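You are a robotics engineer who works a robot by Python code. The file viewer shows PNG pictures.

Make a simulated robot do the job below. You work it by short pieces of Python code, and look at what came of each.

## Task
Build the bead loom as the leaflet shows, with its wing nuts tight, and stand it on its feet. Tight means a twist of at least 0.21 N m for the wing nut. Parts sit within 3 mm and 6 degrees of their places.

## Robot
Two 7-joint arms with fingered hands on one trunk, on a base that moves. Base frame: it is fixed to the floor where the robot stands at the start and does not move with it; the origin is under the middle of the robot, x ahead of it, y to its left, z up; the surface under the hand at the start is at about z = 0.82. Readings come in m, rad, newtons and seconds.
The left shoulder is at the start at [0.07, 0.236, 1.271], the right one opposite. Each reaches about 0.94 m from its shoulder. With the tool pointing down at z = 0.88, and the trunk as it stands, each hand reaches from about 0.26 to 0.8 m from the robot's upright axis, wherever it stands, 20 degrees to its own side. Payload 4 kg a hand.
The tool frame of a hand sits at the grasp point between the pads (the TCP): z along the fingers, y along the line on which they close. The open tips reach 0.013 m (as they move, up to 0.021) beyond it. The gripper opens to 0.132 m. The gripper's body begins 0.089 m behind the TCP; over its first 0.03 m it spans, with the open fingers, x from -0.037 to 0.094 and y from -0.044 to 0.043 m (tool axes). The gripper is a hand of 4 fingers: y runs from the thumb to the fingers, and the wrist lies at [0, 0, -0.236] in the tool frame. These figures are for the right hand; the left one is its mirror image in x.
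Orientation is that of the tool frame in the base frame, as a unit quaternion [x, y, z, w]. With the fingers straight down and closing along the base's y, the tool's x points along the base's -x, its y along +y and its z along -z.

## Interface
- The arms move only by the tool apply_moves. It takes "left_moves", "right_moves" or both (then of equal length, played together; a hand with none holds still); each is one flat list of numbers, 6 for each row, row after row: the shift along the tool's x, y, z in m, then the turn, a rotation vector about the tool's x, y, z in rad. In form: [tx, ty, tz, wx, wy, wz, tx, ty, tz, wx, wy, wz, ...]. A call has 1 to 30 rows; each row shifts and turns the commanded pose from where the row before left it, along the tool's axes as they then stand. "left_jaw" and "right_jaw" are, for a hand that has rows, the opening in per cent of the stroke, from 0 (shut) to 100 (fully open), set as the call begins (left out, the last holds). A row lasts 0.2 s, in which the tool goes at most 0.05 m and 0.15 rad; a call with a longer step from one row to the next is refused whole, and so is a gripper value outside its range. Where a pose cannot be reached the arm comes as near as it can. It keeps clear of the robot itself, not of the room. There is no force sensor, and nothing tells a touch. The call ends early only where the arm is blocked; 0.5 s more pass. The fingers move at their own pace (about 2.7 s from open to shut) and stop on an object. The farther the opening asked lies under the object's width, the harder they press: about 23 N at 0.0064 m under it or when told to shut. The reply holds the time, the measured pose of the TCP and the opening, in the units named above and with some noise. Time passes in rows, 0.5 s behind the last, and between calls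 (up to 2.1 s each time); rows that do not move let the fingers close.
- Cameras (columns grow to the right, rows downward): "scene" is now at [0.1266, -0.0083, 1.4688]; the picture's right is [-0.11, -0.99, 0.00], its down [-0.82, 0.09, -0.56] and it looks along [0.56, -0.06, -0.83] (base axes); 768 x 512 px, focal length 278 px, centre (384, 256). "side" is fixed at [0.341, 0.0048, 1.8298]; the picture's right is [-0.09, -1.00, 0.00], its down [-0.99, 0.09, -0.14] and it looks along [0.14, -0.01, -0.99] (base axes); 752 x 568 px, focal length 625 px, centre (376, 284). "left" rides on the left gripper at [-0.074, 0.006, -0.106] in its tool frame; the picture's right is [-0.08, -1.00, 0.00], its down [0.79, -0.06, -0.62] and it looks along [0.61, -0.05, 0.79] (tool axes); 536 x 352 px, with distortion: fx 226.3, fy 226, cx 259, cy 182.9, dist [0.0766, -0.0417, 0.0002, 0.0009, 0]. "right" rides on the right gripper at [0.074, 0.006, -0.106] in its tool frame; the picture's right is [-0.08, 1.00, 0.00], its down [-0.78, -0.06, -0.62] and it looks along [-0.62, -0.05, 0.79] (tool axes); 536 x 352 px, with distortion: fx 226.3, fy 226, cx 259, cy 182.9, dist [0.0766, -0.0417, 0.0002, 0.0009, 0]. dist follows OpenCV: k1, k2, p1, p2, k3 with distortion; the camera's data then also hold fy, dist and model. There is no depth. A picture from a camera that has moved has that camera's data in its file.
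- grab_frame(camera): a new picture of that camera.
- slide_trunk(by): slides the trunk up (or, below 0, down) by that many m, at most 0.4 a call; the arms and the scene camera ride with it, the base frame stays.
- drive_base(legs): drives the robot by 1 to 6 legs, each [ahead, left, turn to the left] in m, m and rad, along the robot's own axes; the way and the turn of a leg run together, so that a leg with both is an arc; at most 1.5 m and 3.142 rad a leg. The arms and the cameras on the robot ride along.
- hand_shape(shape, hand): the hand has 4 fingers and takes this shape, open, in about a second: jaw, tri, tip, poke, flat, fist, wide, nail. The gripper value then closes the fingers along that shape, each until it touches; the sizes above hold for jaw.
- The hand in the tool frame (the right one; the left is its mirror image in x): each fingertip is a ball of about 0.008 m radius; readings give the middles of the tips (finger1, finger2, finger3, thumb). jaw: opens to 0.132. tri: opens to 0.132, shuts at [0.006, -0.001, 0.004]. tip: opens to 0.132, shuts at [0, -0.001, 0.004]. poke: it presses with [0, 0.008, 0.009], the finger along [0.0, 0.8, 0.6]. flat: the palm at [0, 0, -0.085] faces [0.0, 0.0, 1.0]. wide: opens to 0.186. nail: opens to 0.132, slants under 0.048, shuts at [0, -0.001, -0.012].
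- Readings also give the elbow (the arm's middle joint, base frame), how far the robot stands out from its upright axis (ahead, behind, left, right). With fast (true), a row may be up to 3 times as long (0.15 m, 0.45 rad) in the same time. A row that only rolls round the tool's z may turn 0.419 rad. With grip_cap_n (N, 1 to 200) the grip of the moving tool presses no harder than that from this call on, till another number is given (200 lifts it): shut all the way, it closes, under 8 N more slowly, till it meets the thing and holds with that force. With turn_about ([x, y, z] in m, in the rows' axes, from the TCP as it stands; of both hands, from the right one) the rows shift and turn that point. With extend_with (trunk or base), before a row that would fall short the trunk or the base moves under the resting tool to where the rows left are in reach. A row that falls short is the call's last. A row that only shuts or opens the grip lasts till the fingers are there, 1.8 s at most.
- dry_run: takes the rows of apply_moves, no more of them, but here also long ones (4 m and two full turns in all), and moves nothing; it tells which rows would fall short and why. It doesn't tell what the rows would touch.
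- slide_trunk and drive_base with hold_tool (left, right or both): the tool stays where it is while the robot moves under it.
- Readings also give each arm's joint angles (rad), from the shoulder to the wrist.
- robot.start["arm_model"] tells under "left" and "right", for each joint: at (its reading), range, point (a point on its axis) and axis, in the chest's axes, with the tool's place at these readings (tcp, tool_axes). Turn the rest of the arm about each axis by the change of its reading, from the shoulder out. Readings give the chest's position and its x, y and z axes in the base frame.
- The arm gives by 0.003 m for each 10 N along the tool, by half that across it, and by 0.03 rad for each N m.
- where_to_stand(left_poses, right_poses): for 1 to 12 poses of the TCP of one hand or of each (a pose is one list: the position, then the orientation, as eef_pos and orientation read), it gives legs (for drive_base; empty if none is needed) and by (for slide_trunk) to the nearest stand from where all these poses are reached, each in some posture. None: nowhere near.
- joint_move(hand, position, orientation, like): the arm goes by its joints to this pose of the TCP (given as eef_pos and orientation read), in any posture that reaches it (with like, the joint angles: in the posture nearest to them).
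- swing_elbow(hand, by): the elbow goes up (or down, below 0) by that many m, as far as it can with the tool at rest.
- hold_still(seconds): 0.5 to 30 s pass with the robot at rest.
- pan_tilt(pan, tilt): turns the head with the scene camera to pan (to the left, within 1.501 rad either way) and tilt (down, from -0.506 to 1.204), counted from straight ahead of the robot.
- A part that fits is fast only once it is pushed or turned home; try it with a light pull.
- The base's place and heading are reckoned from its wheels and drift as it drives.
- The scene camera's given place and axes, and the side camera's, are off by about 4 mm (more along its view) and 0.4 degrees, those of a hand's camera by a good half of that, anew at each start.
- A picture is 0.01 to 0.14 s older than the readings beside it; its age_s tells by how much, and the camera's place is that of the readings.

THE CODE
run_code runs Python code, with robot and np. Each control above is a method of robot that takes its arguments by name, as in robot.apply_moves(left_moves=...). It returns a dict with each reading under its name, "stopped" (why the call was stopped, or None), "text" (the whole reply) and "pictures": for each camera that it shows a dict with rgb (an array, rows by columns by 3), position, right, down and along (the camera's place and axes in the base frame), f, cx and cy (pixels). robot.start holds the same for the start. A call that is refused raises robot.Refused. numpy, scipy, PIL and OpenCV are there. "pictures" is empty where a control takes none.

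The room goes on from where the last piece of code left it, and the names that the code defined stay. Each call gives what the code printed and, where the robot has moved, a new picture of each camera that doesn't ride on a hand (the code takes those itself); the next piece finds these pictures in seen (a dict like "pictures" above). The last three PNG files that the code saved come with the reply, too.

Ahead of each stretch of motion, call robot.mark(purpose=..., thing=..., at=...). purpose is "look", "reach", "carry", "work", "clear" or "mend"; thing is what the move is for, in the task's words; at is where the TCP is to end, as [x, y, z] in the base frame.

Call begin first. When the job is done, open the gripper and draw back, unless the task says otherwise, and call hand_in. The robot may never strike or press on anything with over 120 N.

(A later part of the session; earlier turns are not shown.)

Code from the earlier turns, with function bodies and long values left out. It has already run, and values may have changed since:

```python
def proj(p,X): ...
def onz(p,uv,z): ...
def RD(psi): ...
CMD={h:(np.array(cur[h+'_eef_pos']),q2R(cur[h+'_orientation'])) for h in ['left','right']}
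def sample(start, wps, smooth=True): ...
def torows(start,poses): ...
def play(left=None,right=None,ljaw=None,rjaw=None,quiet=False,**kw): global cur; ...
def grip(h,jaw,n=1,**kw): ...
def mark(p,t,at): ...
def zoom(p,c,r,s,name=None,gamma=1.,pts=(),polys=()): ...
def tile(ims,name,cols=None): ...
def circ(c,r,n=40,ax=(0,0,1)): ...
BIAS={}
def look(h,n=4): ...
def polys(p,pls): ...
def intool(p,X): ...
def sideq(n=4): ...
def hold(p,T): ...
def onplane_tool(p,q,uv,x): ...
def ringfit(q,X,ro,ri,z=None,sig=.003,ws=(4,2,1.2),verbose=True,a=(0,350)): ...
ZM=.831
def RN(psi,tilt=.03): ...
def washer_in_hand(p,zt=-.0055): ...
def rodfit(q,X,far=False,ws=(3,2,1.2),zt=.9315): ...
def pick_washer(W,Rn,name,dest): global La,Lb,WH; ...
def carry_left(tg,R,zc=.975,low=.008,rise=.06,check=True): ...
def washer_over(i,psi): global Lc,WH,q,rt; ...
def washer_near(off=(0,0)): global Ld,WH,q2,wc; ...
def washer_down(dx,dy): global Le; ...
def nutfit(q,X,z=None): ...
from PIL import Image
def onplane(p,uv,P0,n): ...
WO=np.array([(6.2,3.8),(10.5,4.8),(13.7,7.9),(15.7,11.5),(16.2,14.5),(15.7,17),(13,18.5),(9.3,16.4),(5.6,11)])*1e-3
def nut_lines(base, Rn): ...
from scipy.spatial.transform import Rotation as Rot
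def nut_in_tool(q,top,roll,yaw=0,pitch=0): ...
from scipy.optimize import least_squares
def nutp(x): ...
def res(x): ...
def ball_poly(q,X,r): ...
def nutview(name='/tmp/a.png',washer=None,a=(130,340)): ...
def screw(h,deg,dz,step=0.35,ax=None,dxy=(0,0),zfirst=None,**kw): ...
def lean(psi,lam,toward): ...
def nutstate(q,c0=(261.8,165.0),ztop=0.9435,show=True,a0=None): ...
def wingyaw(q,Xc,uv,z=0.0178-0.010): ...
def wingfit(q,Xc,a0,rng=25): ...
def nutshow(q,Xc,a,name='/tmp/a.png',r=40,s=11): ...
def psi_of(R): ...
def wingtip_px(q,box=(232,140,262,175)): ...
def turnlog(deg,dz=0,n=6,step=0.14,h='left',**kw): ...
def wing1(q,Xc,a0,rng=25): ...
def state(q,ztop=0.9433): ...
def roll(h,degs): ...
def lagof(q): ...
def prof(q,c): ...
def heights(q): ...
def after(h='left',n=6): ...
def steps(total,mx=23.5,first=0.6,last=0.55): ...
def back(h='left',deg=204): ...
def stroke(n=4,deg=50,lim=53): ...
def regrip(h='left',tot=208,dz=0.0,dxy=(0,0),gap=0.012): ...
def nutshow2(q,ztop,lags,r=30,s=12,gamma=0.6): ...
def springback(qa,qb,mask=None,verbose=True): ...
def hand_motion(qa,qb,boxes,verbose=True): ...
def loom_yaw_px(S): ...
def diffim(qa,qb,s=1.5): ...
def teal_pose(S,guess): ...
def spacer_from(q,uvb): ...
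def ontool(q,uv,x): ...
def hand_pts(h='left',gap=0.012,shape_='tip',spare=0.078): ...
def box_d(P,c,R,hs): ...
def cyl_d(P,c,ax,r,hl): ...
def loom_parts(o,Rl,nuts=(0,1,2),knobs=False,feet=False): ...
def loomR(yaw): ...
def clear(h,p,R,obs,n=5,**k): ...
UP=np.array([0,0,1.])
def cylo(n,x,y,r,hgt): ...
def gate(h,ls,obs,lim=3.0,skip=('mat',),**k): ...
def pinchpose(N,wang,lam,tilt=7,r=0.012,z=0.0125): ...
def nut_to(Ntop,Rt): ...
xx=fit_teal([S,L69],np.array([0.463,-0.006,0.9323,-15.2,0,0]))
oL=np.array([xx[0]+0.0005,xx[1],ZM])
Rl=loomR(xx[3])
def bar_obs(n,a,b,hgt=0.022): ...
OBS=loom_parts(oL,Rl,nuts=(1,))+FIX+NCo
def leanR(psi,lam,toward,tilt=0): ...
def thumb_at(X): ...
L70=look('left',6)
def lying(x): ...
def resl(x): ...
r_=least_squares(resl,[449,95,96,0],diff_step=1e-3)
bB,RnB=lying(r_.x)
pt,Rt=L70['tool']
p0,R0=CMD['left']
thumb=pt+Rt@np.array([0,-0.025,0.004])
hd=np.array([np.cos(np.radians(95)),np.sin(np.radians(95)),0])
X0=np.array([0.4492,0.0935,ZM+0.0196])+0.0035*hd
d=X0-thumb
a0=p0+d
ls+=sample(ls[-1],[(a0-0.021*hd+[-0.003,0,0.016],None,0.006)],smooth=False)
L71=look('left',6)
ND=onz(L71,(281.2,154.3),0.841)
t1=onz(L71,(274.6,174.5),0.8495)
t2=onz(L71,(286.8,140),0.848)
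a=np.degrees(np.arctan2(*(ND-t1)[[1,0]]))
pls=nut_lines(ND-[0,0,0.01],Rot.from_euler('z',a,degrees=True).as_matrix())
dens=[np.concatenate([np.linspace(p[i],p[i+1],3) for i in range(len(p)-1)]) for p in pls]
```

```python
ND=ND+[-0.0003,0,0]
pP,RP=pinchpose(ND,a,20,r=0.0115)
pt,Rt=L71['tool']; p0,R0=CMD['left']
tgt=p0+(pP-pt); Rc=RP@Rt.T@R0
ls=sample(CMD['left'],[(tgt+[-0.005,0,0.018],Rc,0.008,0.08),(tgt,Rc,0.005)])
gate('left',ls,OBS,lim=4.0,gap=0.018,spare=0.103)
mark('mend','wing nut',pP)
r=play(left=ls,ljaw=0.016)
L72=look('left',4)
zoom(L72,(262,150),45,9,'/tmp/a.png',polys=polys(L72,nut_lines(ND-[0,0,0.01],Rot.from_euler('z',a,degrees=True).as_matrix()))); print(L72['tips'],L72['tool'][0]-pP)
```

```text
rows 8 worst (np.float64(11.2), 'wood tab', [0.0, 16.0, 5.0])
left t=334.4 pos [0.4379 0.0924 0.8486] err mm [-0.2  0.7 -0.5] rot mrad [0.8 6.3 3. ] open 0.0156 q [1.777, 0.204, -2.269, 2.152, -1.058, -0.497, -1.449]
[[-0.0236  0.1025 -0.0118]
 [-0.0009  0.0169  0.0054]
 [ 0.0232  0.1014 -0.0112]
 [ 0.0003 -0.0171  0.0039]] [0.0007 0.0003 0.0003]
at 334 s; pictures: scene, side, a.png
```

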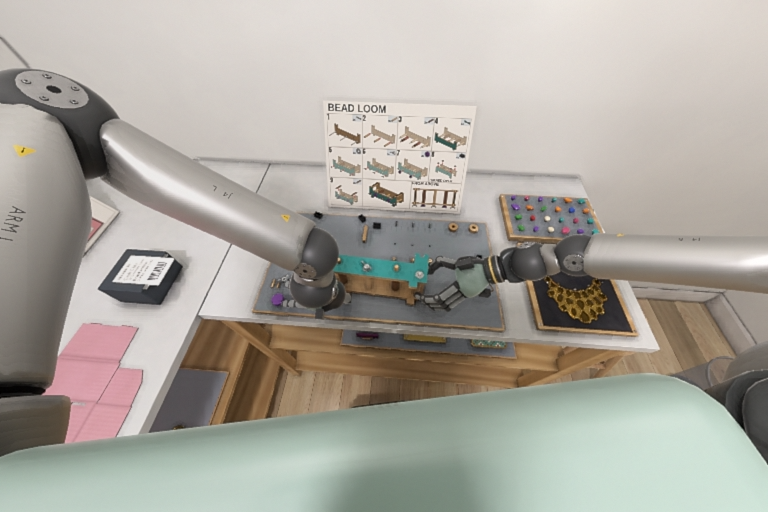

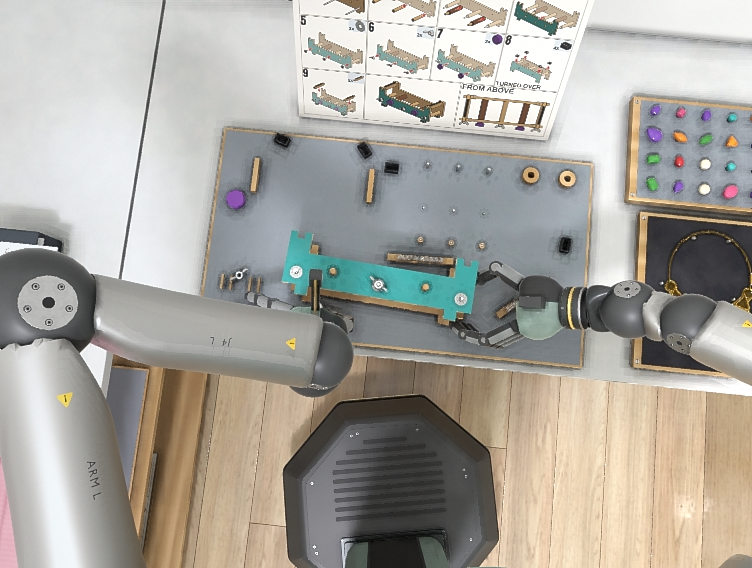

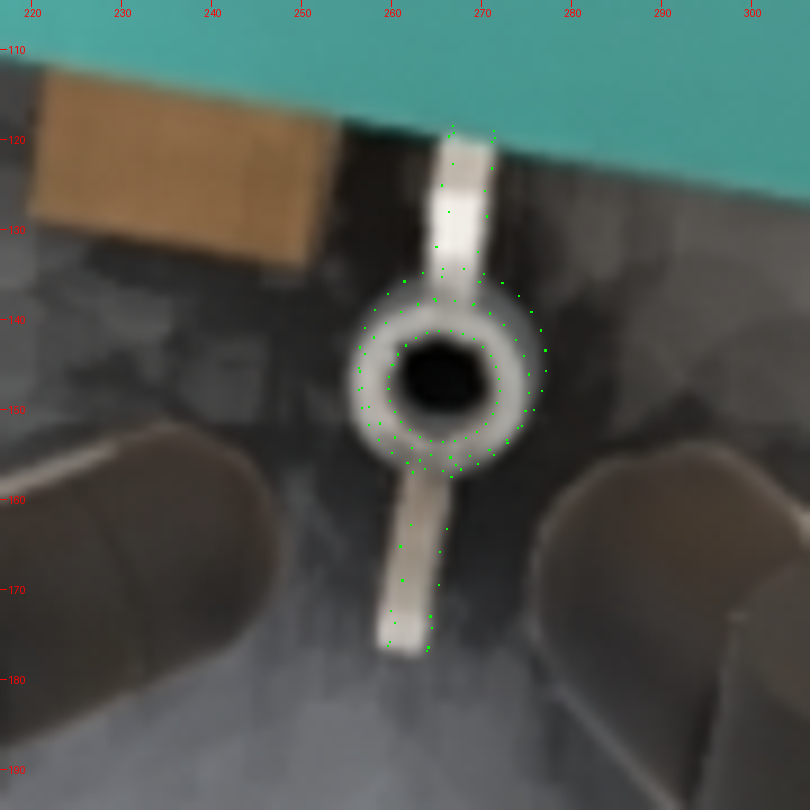

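```python
r=grip('left',0.0,grip_cap_n=5)
L73=look('left',3); print(L73['tips'])
p0,R0=CMD['left']
r=play(left=[(p0+[-0.0005,0,0.003],R0),(p0+[-0.001,0,0.006],R0)])
L74=look('left',3); print(L74['tips'])
cur=robot.hold_still(seconds=3)
L75=look('left',3); print(L75['tips'])
tile([zoom(q_,(262,150),36,8,gamma=0.8) for q_ in (L73,L74,L75)],'/tmp/a.png',3)
```

```text
left t=335.9 pos [0.438  0.0925 0.8486] err mm [-0.1  0.8 -0.5] rot mrad [0.8 6.3 3. ] open 0.0005 q [1.777, 0.204, -2.269, 2.152, -1.058, -0.497, -1.449]
[[-0.0227  0.0941 -0.0053]
 [-0.0002  0.0065  0.0055]
 [ 0.0229  0.091  -0.002 ]
 [ 0.0003 -0.0093  0.0036]]
left t=336.7 pos [0.4375 0.0919 0.8544] err mm [ 0.4  0.2 -0.7] rot mrad [0.8 6.3 3. ] open 0.0005 q [1.791, 0.206, -2.26, 2.166, -1.068, -0.487, -1.436]
[[-0.0227  0.0911 -0.0025]
 [-0.0002  0.0065  0.0055]
 [ 0.0229  0.091  -0.002 ]
 [ 0.0003 -0.0093  0.0036]]
[[-0.0227  0.0911 -0.0025]
 [-0.0002  0.0065  0.0055]
 [ 0.0229  0.091  -0.002 ]
 [ 0.0003 -0.0093  0.0036]]
at 340 s; pictures: scene, side, a.png
```

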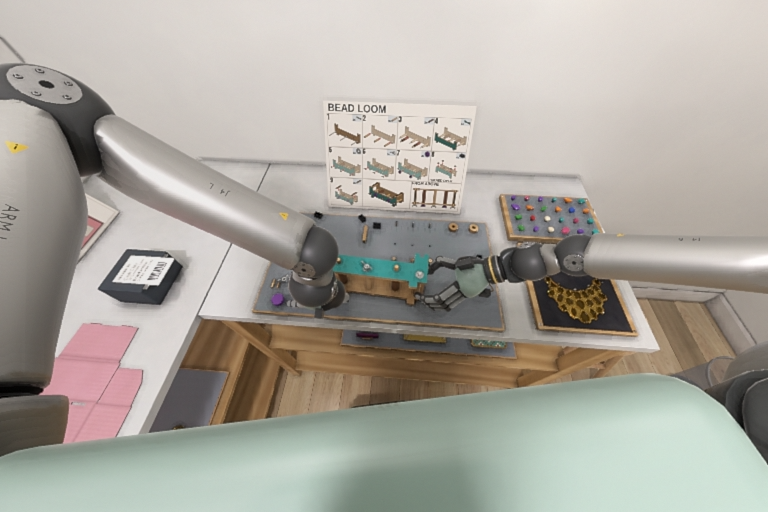

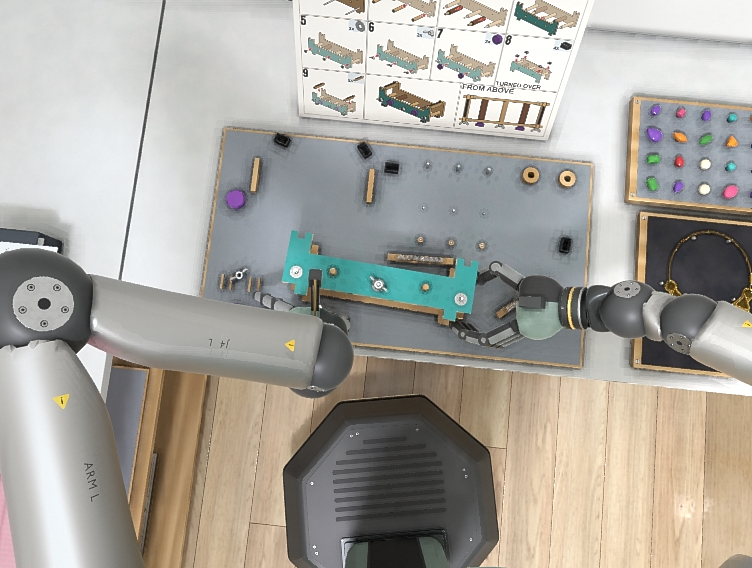

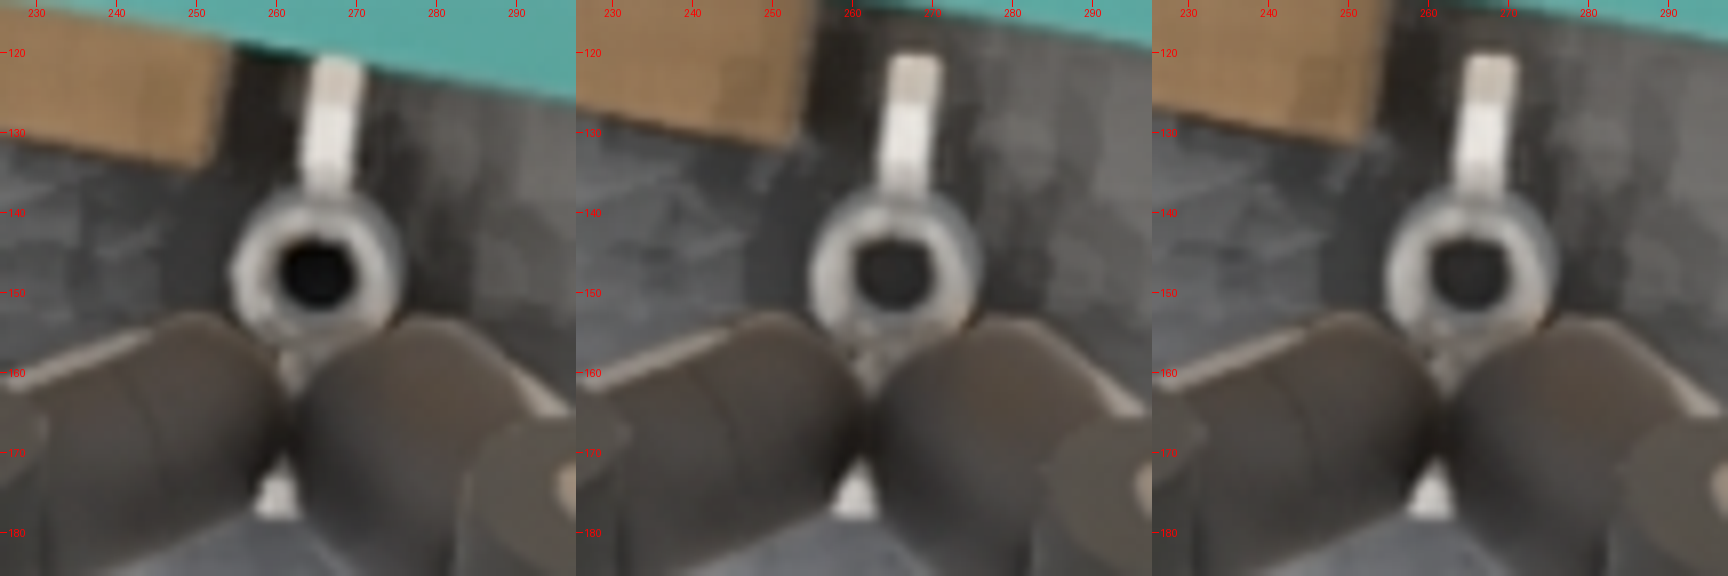

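```python
def nut_pose_in_hand(q,N0,a0,ring,tips_px,sigz=0.7):
    """ring: px of the hub-top centre; tips_px: px of both wing tops (far-from-camera first). small corrections only"""
    return None
f0=onz(L73,(264.9,147.9),0.841)
NIN=intool(L73,f0); print(NIN)
RL=oL-0.122*Rl[:,0]; print(RL)
p0,R0=CMD['left']; pt,Rt=L75['tool']
tg=p0+(np.array([RL[0],RL[1],0.943+0.010+0.010])-(pt+Rt@NIN))
ls=sample(CMD['left'],[(p0+[-0.008,-0.004,0.02],None,0.008),(np.array([0.428,0.088,0.945]),None,0.014),(np.array([0.445,0.096,0.976]),None,0.012),(tg,None,0.010)])
gate('left',ls,OBS,lim=5.0,gap=0.002,spare=0.091)
wv=np.array([np.cos(np.radians(a)),np.sin(np.radians(a)),0])
print(min(min(f_(np.array([p+R@NIN+k*wv+[0,0,z] for k,z in ((0,-0.01),(0.0065,-0.01),(0.016,0.003),(0.013,0.008))])).min() for n_,f_ in OBS if n_!='mat') for p,R in ls))
mark('carry','wing nut',tg-[0,0,0.02])
r=play(left=ls)
L76=look('left',5); print(L76['tips'])
zoom(L76,(264,142),32,13,'/tmp/a.png')
```

```text
[-0.009  -0.0024  0.0104]
[0.4951 0.1093 0.831 ]
rows 18 worst (np.float64(16.1), 'wood tab', [0.0, 7.0, 5.0])
0.010917549204725102
left t=343.5 pos [0.4842 0.1132 0.969 ] err mm [ 0.6  1.9 -1.7] rot mrad [2.6 8.  5.4] open 0.0005 q [2.046, 0.386, -2.126, 2.208, -1.138, -0.199, -1.578]
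[[-0.0227  0.0911 -0.0025]
 [-0.0002  0.0065  0.0055]
 [ 0.0229  0.091  -0.002 ]
 [ 0.0003 -0.0093  0.0036]]
at 343 s; pictures: scene, side, a.png
```

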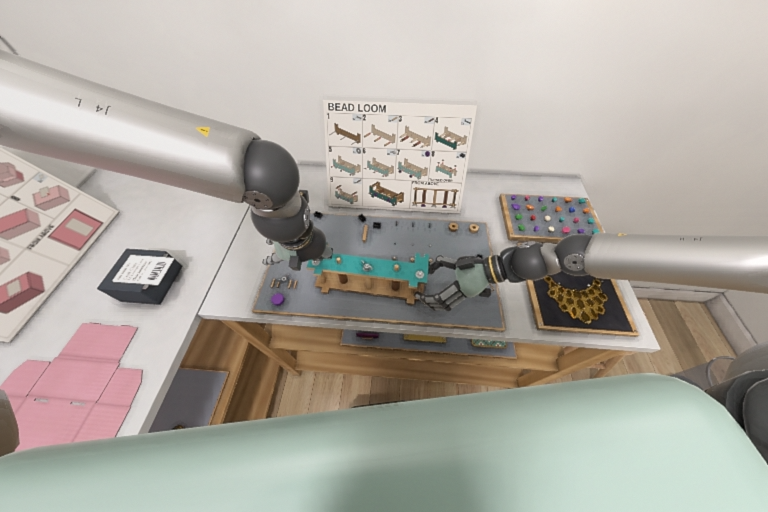

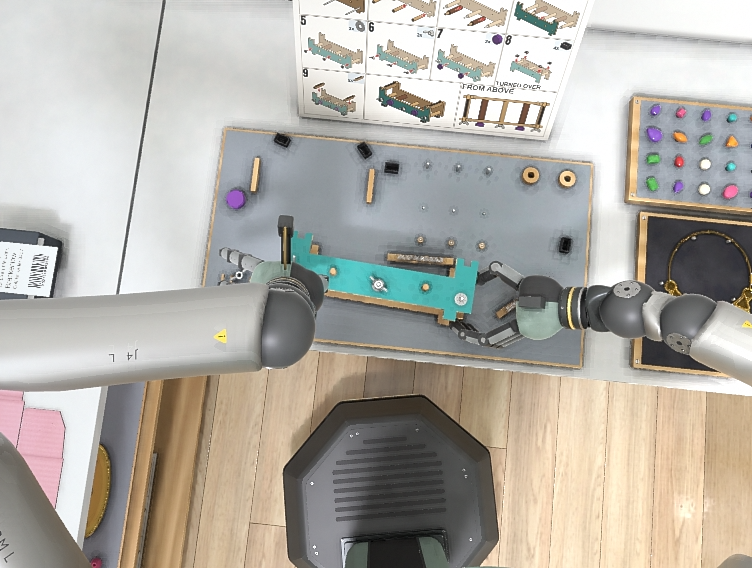

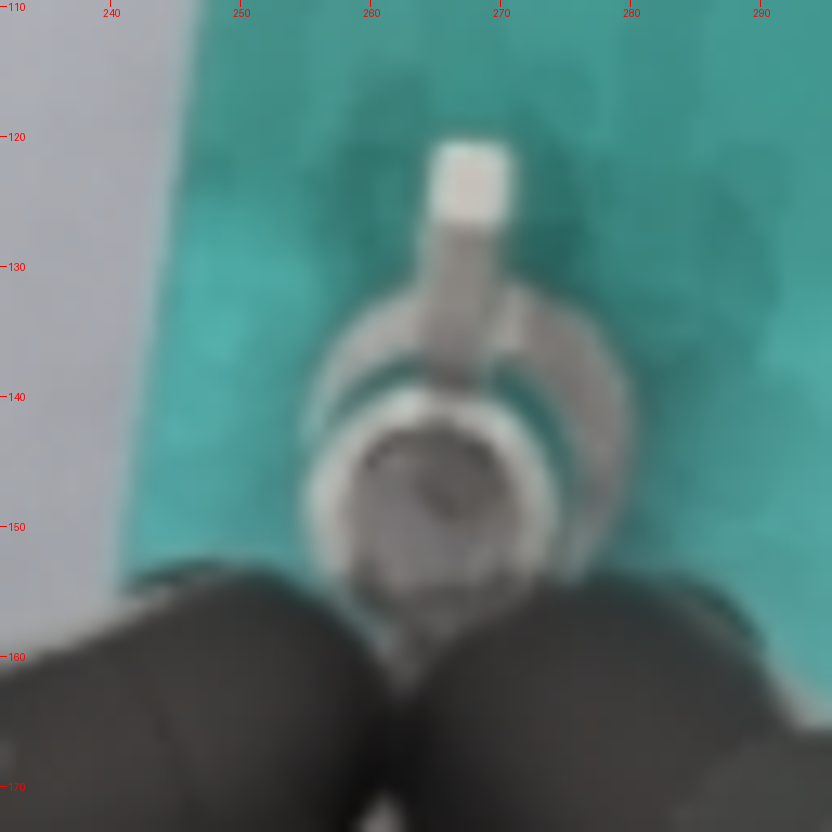

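```python
q=look('left',3); s=sideq()
print(q['tool'],q['tips'],CMD['left'][0],BIAS['left'])
print(xx,oL,NIN)
tile([zoom(q,(262,155),45,8,gamma=0.7),zoom(s,proj(s,np.array([0.47,0.0,0.9])),120,3)],'/tmp/a.png',2)
Image.fromarray(q['rgb']).resize((1072,704)).save('/tmp/b.png')
print([o[0] for o in OBS])
```

```text
(array([0.4838, 0.1135, 0.9695]), array([[-0.924 ,  0.1565,  0.3488],
       [ 0.1851,  0.9814,  0.05  ],
       [-0.3345,  0.1108, -0.9359]])) [[-0.0227  0.0911 -0.0025]
 [-0.0002  0.0065  0.0055]
 [ 0.0229  0.091  -0.002 ]
 [ 0.0003 -0.0093  0.0036]] [0.4836 0.1113 0.9707] (array([ 0.0007,  0.0008, -0.0001]), array([[ 1.    ,  0.0002,  0.0007],
       [-0.0002,  1.    , -0.0011],
       [-0.0007,  0.0011,  1.    ]]))
[  0.4632  -0.0085   0.9302 -14.9053  -0.0038   0.0022] [ 0.4637 -0.0085  0.831 ] [-0.009  -0.0024  0.0104]
['wood', 'wood post', 'wood tab', 'wood post', 'wood tab', 'teal', 'teal post', 'teal tab', 'teal post', 'teal tab', 'spacer0', 'rod0', 'spacer1', 'rod1', 'nut1', 'spacer2', 'rod2', 'roller', 'pin', 'roller', 'pin', 'mat', 'knob', 'knob2', 'bar1', 'bar2', 'nutC']
at 343 s; pictures: a.png, b.png
```

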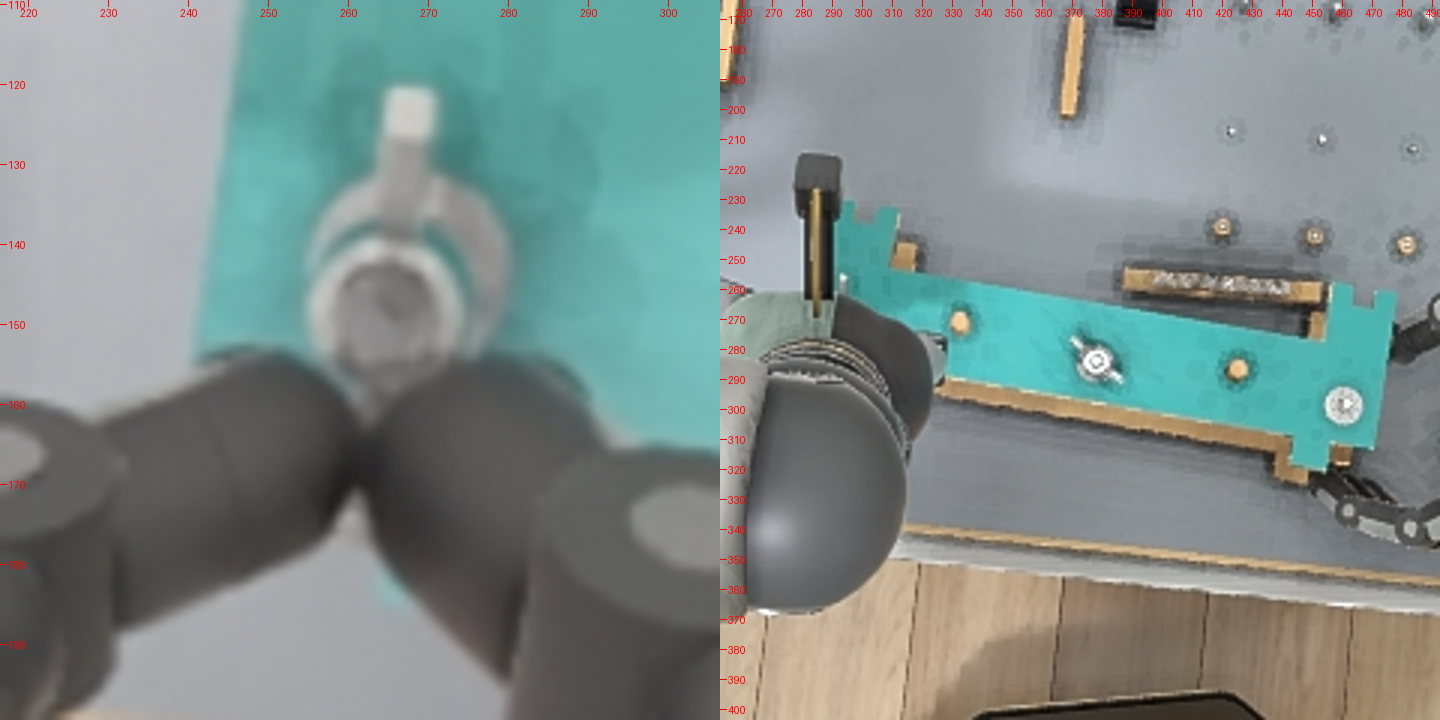

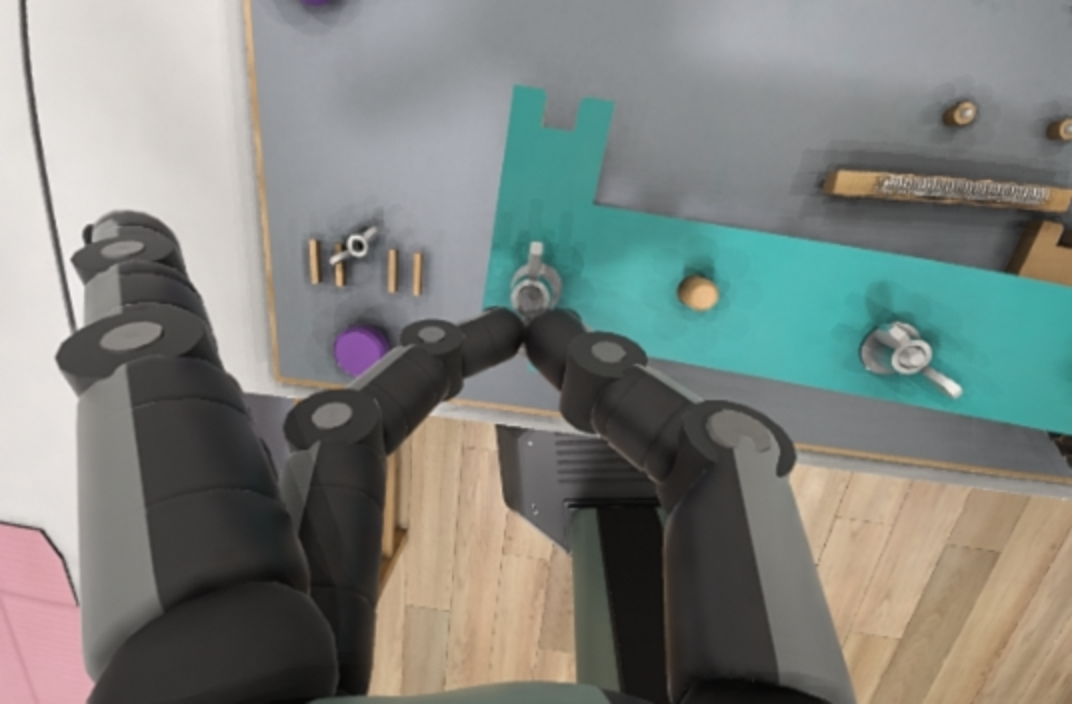

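```python
pt,Rt=q['tool']
Ntop=pt+Rt@NIN
print('nut top',Ntop,proj(q,Ntop))
X1=onz(q,(264.8,148.6),Ntop[2]); W=onz(q,(267.7,143.3),0.9327); print('hub',X1,'washer',W,'diff mm',(W-X1)[:2]*1e3)
print('rod tip px if at washer centre',proj(q,[W[0],W[1],0.943]))
print(onz(q,(266.5,146.5),0.943))
zoom(q,(266,146),22,20,'/tmp/a.png',gamma=0.8,polys=polys(q,[circ(W,0.009,40),circ(X1,0.0055,30),circ(X1,0.0036,20),circ([W[0],W[1],0.943],0.003,16)]))
print(q['position'],q['along'])
```

```text
nut top [0.4954 0.11   0.9626] [264.9887 147.8575]
hub [0.495  0.1101 0.9626] washer [0.4938 0.11   0.9327] diff mm [-1.1712 -0.1507]
rod tip px if at washer centre [266.9466 145.5031]
[0.4932 0.1103 0.943 ]
[0.5159 0.1005 1.0941] [-0.3007  0.1065 -0.9478]
at 343 s; pictures: a.png
```

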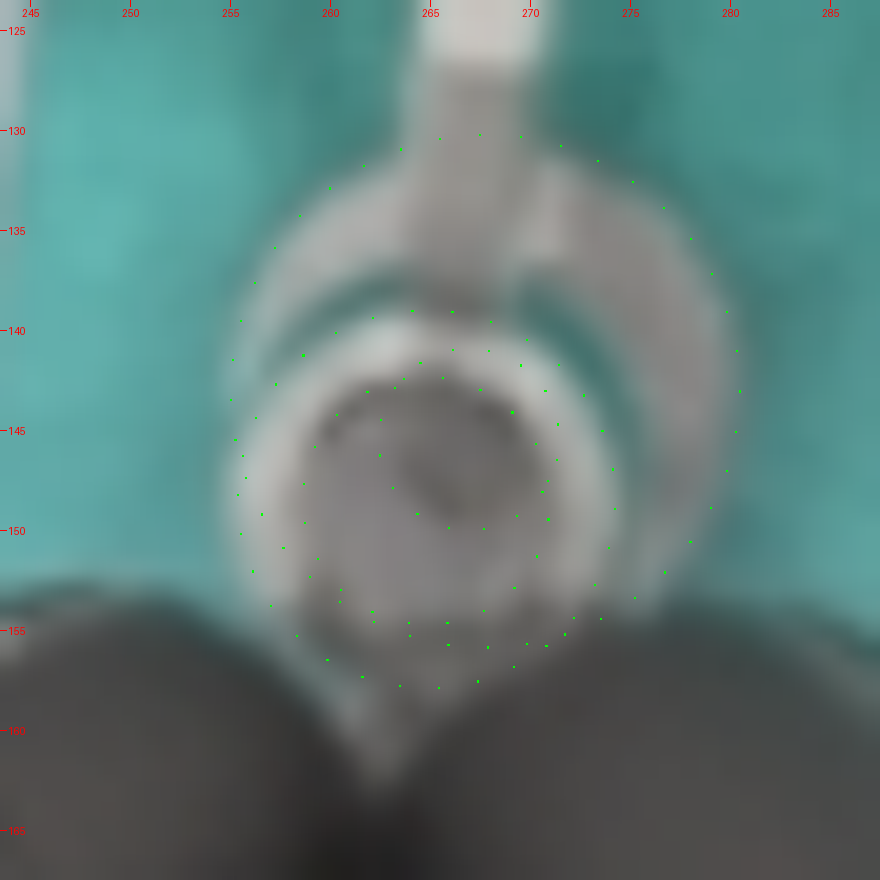

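```python
mark('carry','wing nut onto the left rod',CMD['left'][0]+[-0.0012,0,-0.0185])
p0,R0=CMD['left']
play(left=[(p0+[-0.0008,-0.0001,-0.003],R0),(p0+[-0.0012,-0.00015,-0.0058],R0),(p0+[-0.0012,-0.00015,-0.0075],R0)],quiet=True)
q=after('left',4); pt,Rt=q['tool']; Ntop=pt+Rt@NIN; print(Ntop,proj(q,Ntop))
W0=np.array([0.4938,0.110,0.9327])
zoom(q,(265,148),22,20,'/tmp/a.png',gamma=0.8,polys=polys(q,[circ(W0,0.009,40),circ(Ntop,0.0055,30),circ(Ntop,0.0036,20),circ([W0[0],W0[1],0.943],0.003,16)]))
```

```text
psi cmd -9.3 rot err [2.7 7.3 5.4] pos err [ 0.3  1.4 -1.4] tips [-0.2  6.5  5.5  0.3 -9.3  3.6]
[0.4943 0.1091 0.955 ] [265.0222 147.8329]
at 344 s; pictures: scene, side, a.png
```

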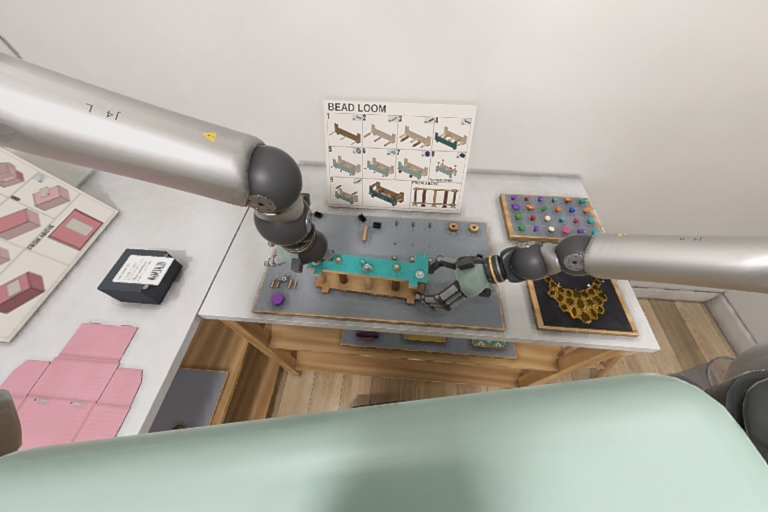

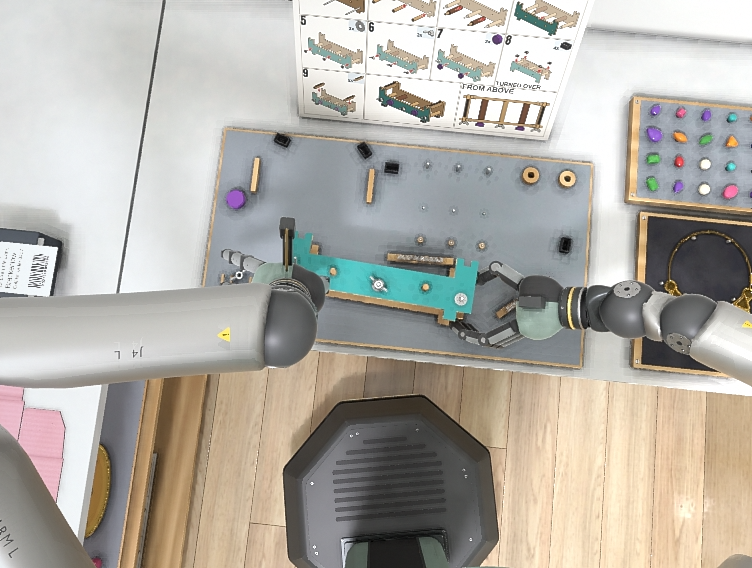

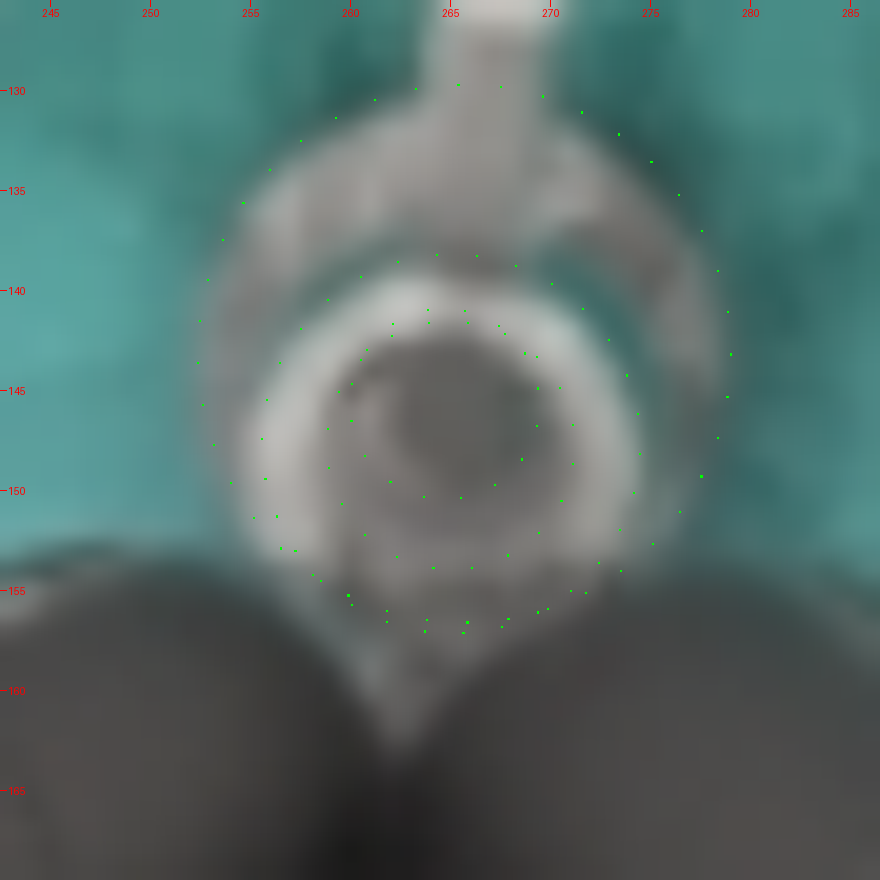

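```python
X1=onz(q,(264.8,148.6),Ntop[2]); W=onz(q,(265.4,143.9),0.9327); print('hub',X1,'washer',W,'diff mm',(W-X1)[:2]*1e3)
zoom(q,(265,146),24,18,'/tmp/a.png',gamma=0.8,polys=polys(q,[circ(W,0.009,40),circ(X1,0.0055,30),circ(X1,0.0036,20)]))
```

```text
hub [0.4939 0.1092 0.955 ] washer [0.4935 0.1102 0.9327] diff mm [-0.3665  0.9775]
at 344 s; pictures: a.png
```

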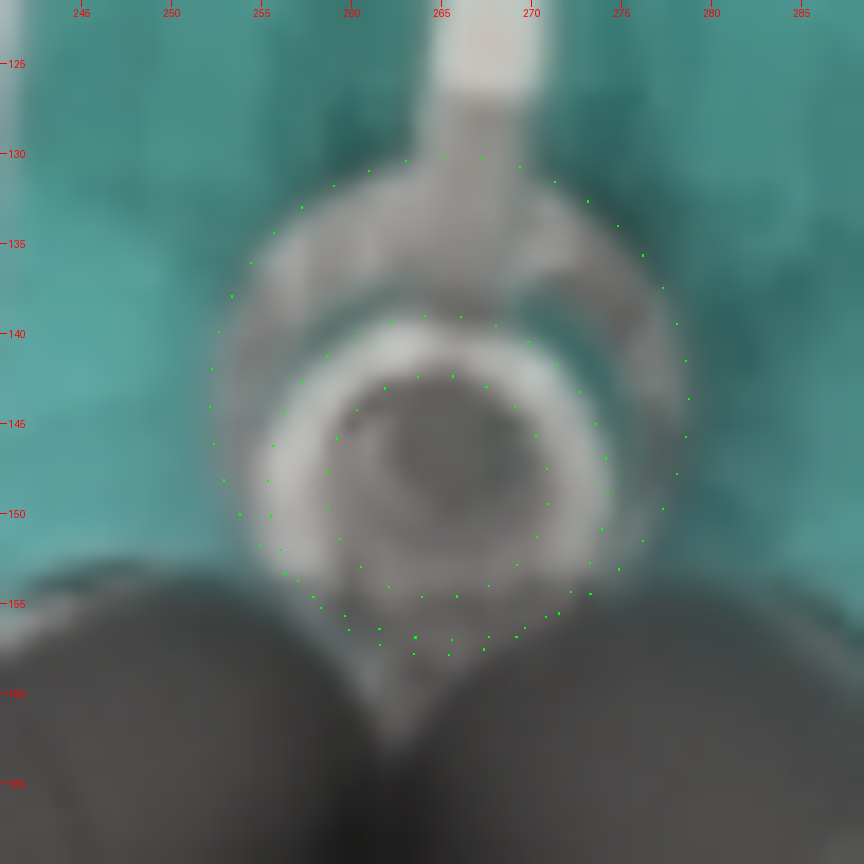

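```python
p0,R0=CMD['left']
d=np.array([-0.0003,0.0008,0])
play(left=[(p0+d+[0,0,-0.0008],R0),(p0+d+[0,0,-0.0022],R0),(p0+d+[0,0,-0.0037],R0),(p0+d+[0,0,-0.0052],R0)],quiet=True)
q=after('left',4); pt,Rt=q['tool']; Ntop=pt+Rt@NIN; print(Ntop,proj(q,Ntop))
X1=onz(q,(264.8,148.6),Ntop[2])
zoom(q,(265,146),24,18,'/tmp/a.png',gamma=0.8,polys=polys(q,[circ([X1[0],X1[1],0.9327],0.009,40),circ(X1,0.0055,30),circ(X1,0.0036,20)]))
```

```text
psi cmd -9.3 rot err [2.8 7.4 2.8] pos err [-0.1  1.3 -0.8] tips [-0.2  6.5  5.5  0.3 -9.3  3.6]
[0.4936 0.1097 0.9504] [265.0407 147.8127]
at 346 s; pictures: scene, side, a.png
```

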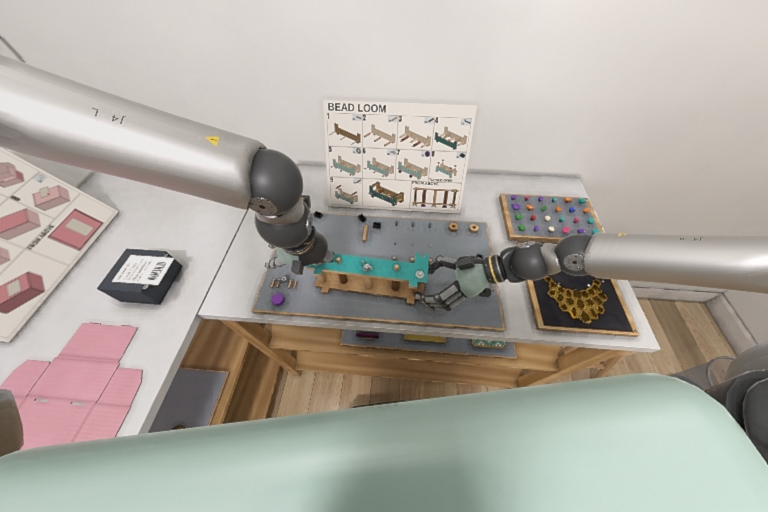

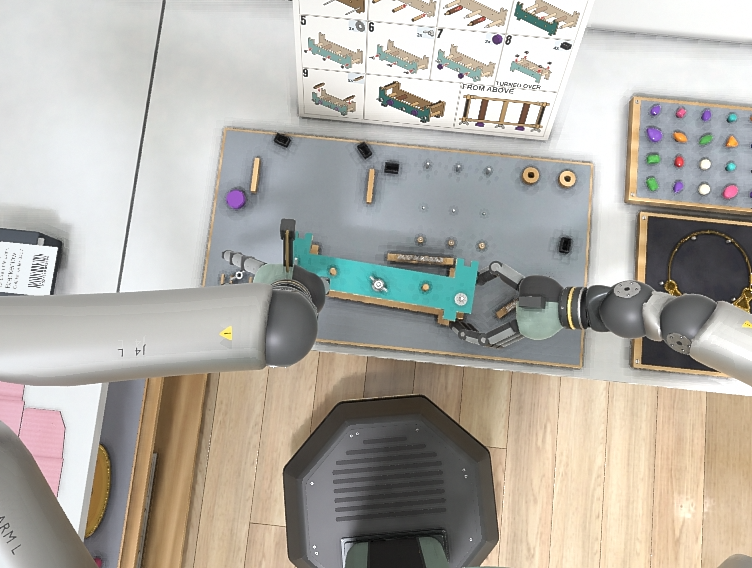

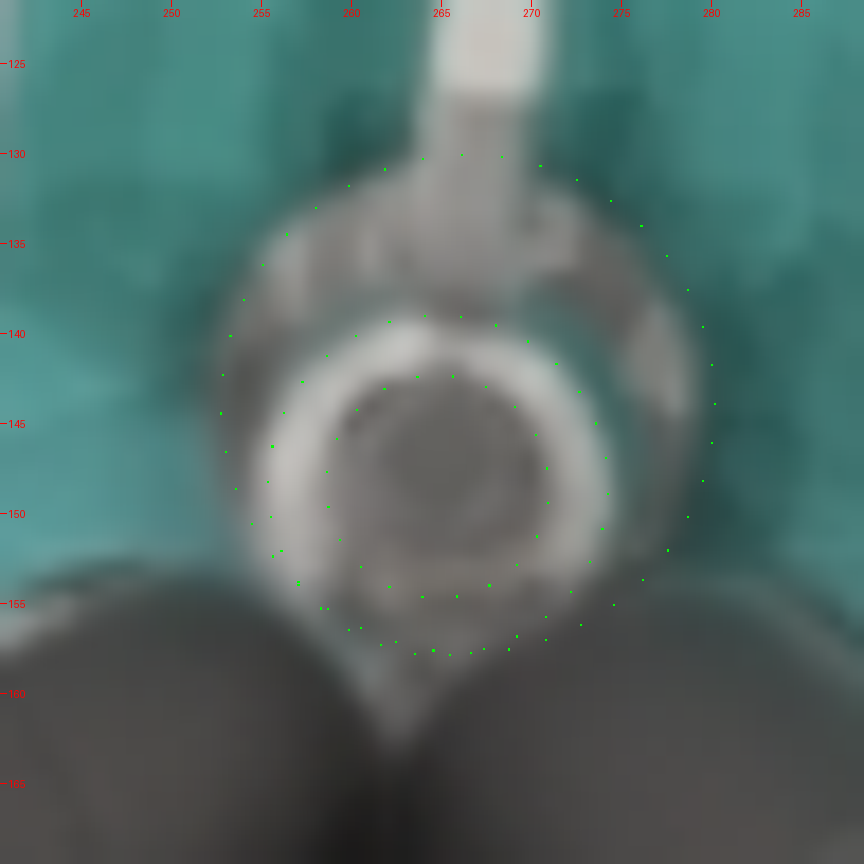

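```python
p0,R0=CMD['left']
d=np.array([0.0,0.0003,0])
play(left=[(p0+d+[0,0,-z],R0) for z in (0.0016,0.0033,0.005,0.0064)],quiet=True)
q=after('left',4); pt,Rt=q['tool']; Ntop=pt+Rt@NIN; print(Ntop,proj(q,Ntop))
X1=onz(q,(264.8,148.6),Ntop[2])
zoom(q,(265,146),30,14,'/tmp/a.png',gamma=0.8,polys=polys(q,[circ([X1[0],X1[1],0.9327],0.009,40),circ(X1,0.0055,30),circ(X1,0.0036,20)]))
```

```text
psi cmd -9.3 rot err [1.5 7.4 3.8] pos err [-0.2  1.1 -1.4] tips [-0.2  6.5  5.5  0.3 -9.3  3.6]
[0.4935 0.1099 0.9433] [265.0273 147.817 ]
at 347 s; pictures: scene, side, a.png
```

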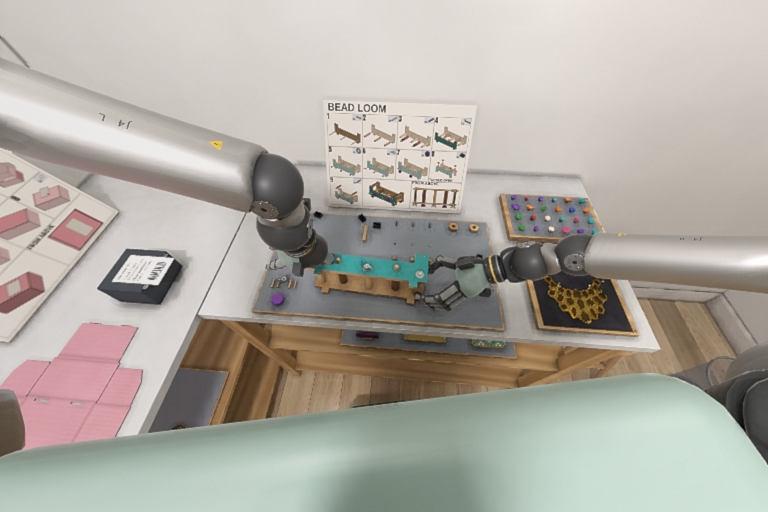

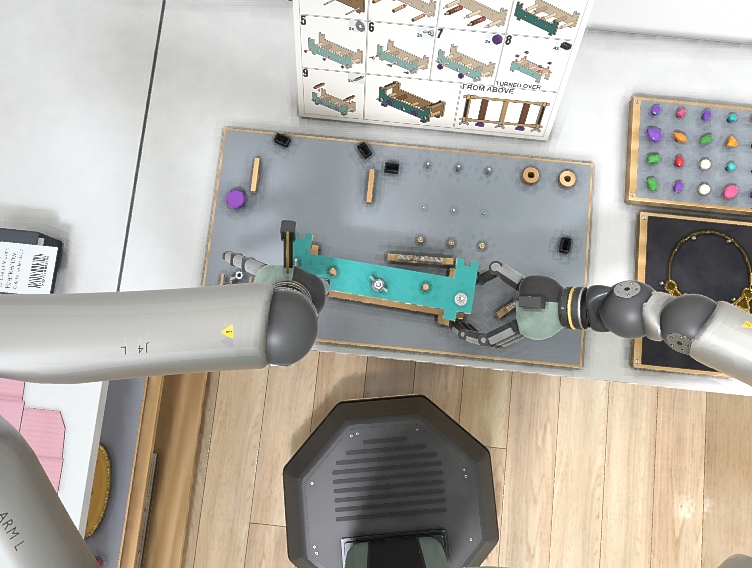

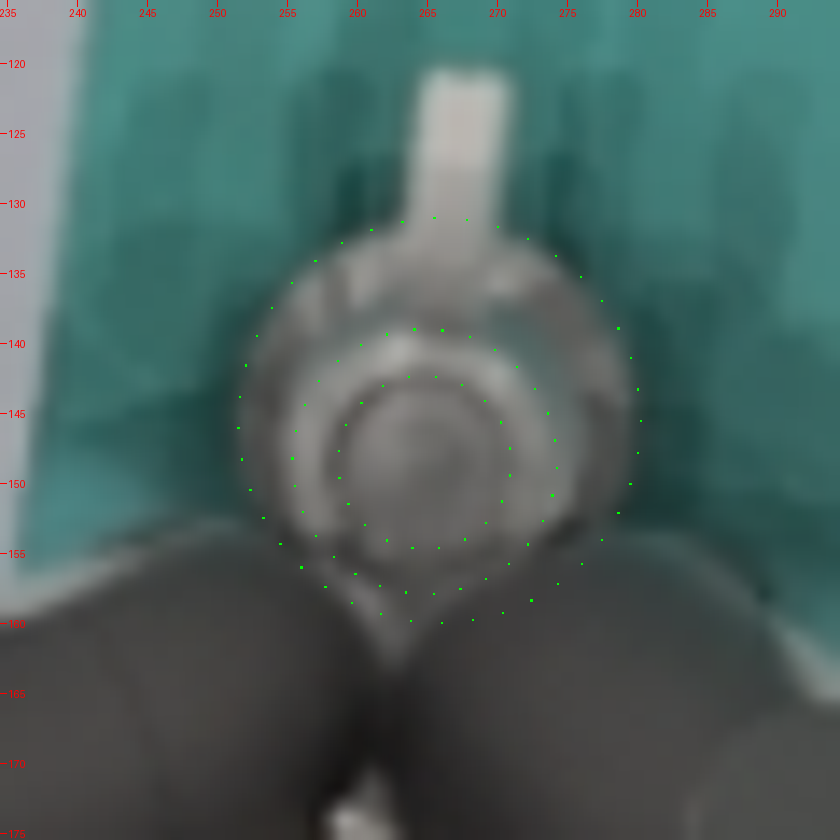

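```python
mark('work','wing nut on the left rod: start the thread',CMD['left'][0])
ls=screw('left',-52,-0.0005,step=0.12,ax=NIN)
obs=[o for o in loom_parts(oL,Rl,nuts=(1,)) if o[0] not in('rod0',)]
gate('left',ls,obs,2.0,gap=0.0,spare=0.091)
play(left=ls,quiet=True)
q=after('left',4); pt,Rt=q['tool']; Ntop=pt+Rt@NIN; print(Ntop,proj(q,Ntop))
X1=onz(q,(264.8,148.6),Ntop[2])
zoom(q,(265,146),30,14,'/tmp/a.png',gamma=0.8,polys=polys(q,[circ([X1[0],X1[1],0.9327],0.009,40),circ(X1,0.0055,30),circ(X1,0.0036,20)]))
print(cur['left_joints'] if 'left_joints' in cur else cur.keys())
```

```text
rows 8 worst (np.float64(7.4), 'teal', [0.0, -10.0, 3.0])
  psi cmd -61.3 rot err [4.9 4.1 6.1] pos err [-0.6  1.2 -1.4] tips [ -0.1   5.9   4.6   0.4 -10.3   4.9]
[0.4932 0.1099 0.9428] [265.0354 147.8198]
dict_keys(['stopped', 'text', 't', 'left_eef_pos', 'left_orientation', 'left_opening', 'left_shape', 'left_fingertips', 'left_joint angles', 'left_elbow', 'right_eef_pos', 'right_orientation', 'right_opening', 'right_shape', 'right_fingertips', 'right_joint angles', 'right_elbow', "left joints allow a turn about the tool's z of", 'trunk travel left (down, up)', 'robot x, y, heading', 'stands out', 'chest position', 'chest axes', 'head pan, tilt', 'pictures'])
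at 348 s; pictures: scene, side, a.png
```

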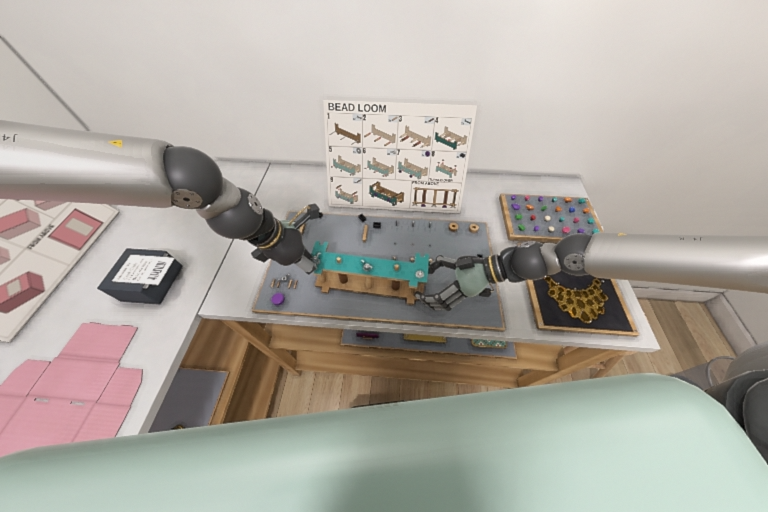

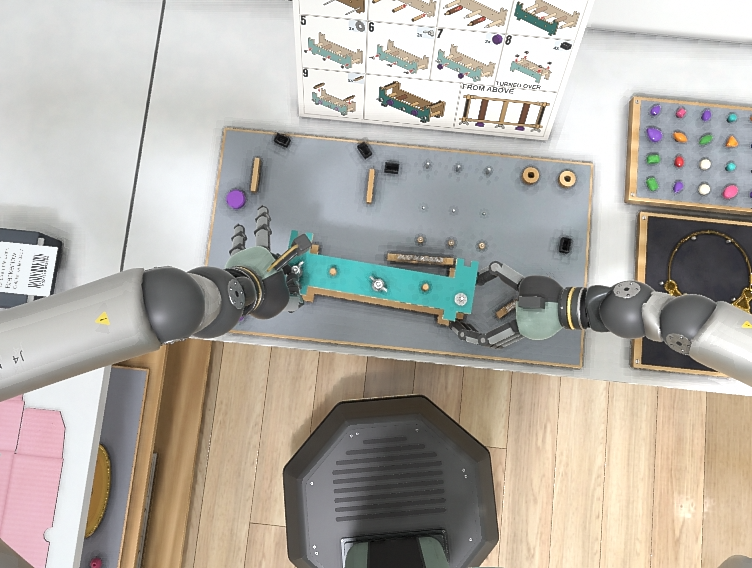

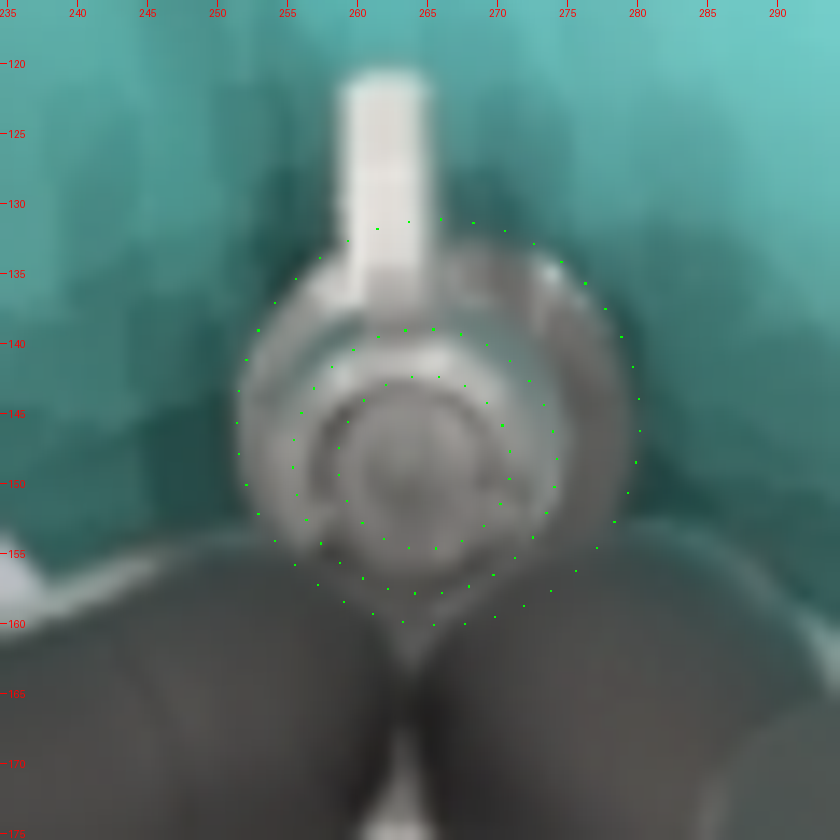

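```python
X=onz(q,(263.3,149.2),0.9438); print(X, X+0.0018*Rt[:,1])
a0=wingfit(q,X,-61,20); print('wing',a0)
NL=(X+0.0018*Rt[:,1]+np.array([0.4939,0.1120,0]))/2; print(NL)
tgt=np.array([NL[0],NL[1],0.951])-np.array([-0.0002,0.0010,-0.0008])
p0,R0=CMD['left']
ls=sample(CMD['left'],[(tgt,RD(-58),0.01,0.13)],False)
ls2=[(tgt,RD(-58+s)) for s in np.cumsum(steps(150))]
print(len(ls),len(ls2),cur['left_joint angles'],cur["left joints allow a turn about the tool's z of"])
obs=[o for o in loom_parts(oL,Rl,nuts=(0,1))]
print([clear('left',p,R,obs,2,gap=0.044,spare=0.091) for p,R in ls2[::3]])
r=robot.dry_run(left_moves=torows(CMD['left'],ls+ls2)); print(r['text'])
```

```text
[0.4936 0.111  0.9438] [0.4952 0.1119 0.944 ]
wing -55.0
[0.4946 0.1119 0.472 ]
3 8 [2.032, 0.684, -2.246, 2.189, -0.778, -0.134, -2.829] [0.175, -5.934]
[[(np.float64(6.1), 'nut0', [0.0, -32.0, 4.0]), (np.float64(8.3), 'teal', [0.0, -32.0, 4.0])], [(np.float64(5.3), 'nut0', [0.0, -32.0, 4.0]), (np.float64(8.3), 'teal', [0.0, -32.0, 4.0])], [(np.float64(6.3), 'nut0', [0.0, -32.0, 4.0]), (np.float64(8.2), 'teal tab', [0.0, 30.0, 5.0])]]
every row is in reach
left fingertips at the last pose, as now bent (base frame): [[0.403, 0.13, 0.953], [0.489, 0.11, 0.945], [0.405, 0.084, 0.952], [0.505, 0.111, 0.946]]
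at 348 s; pictures: scene, side
```

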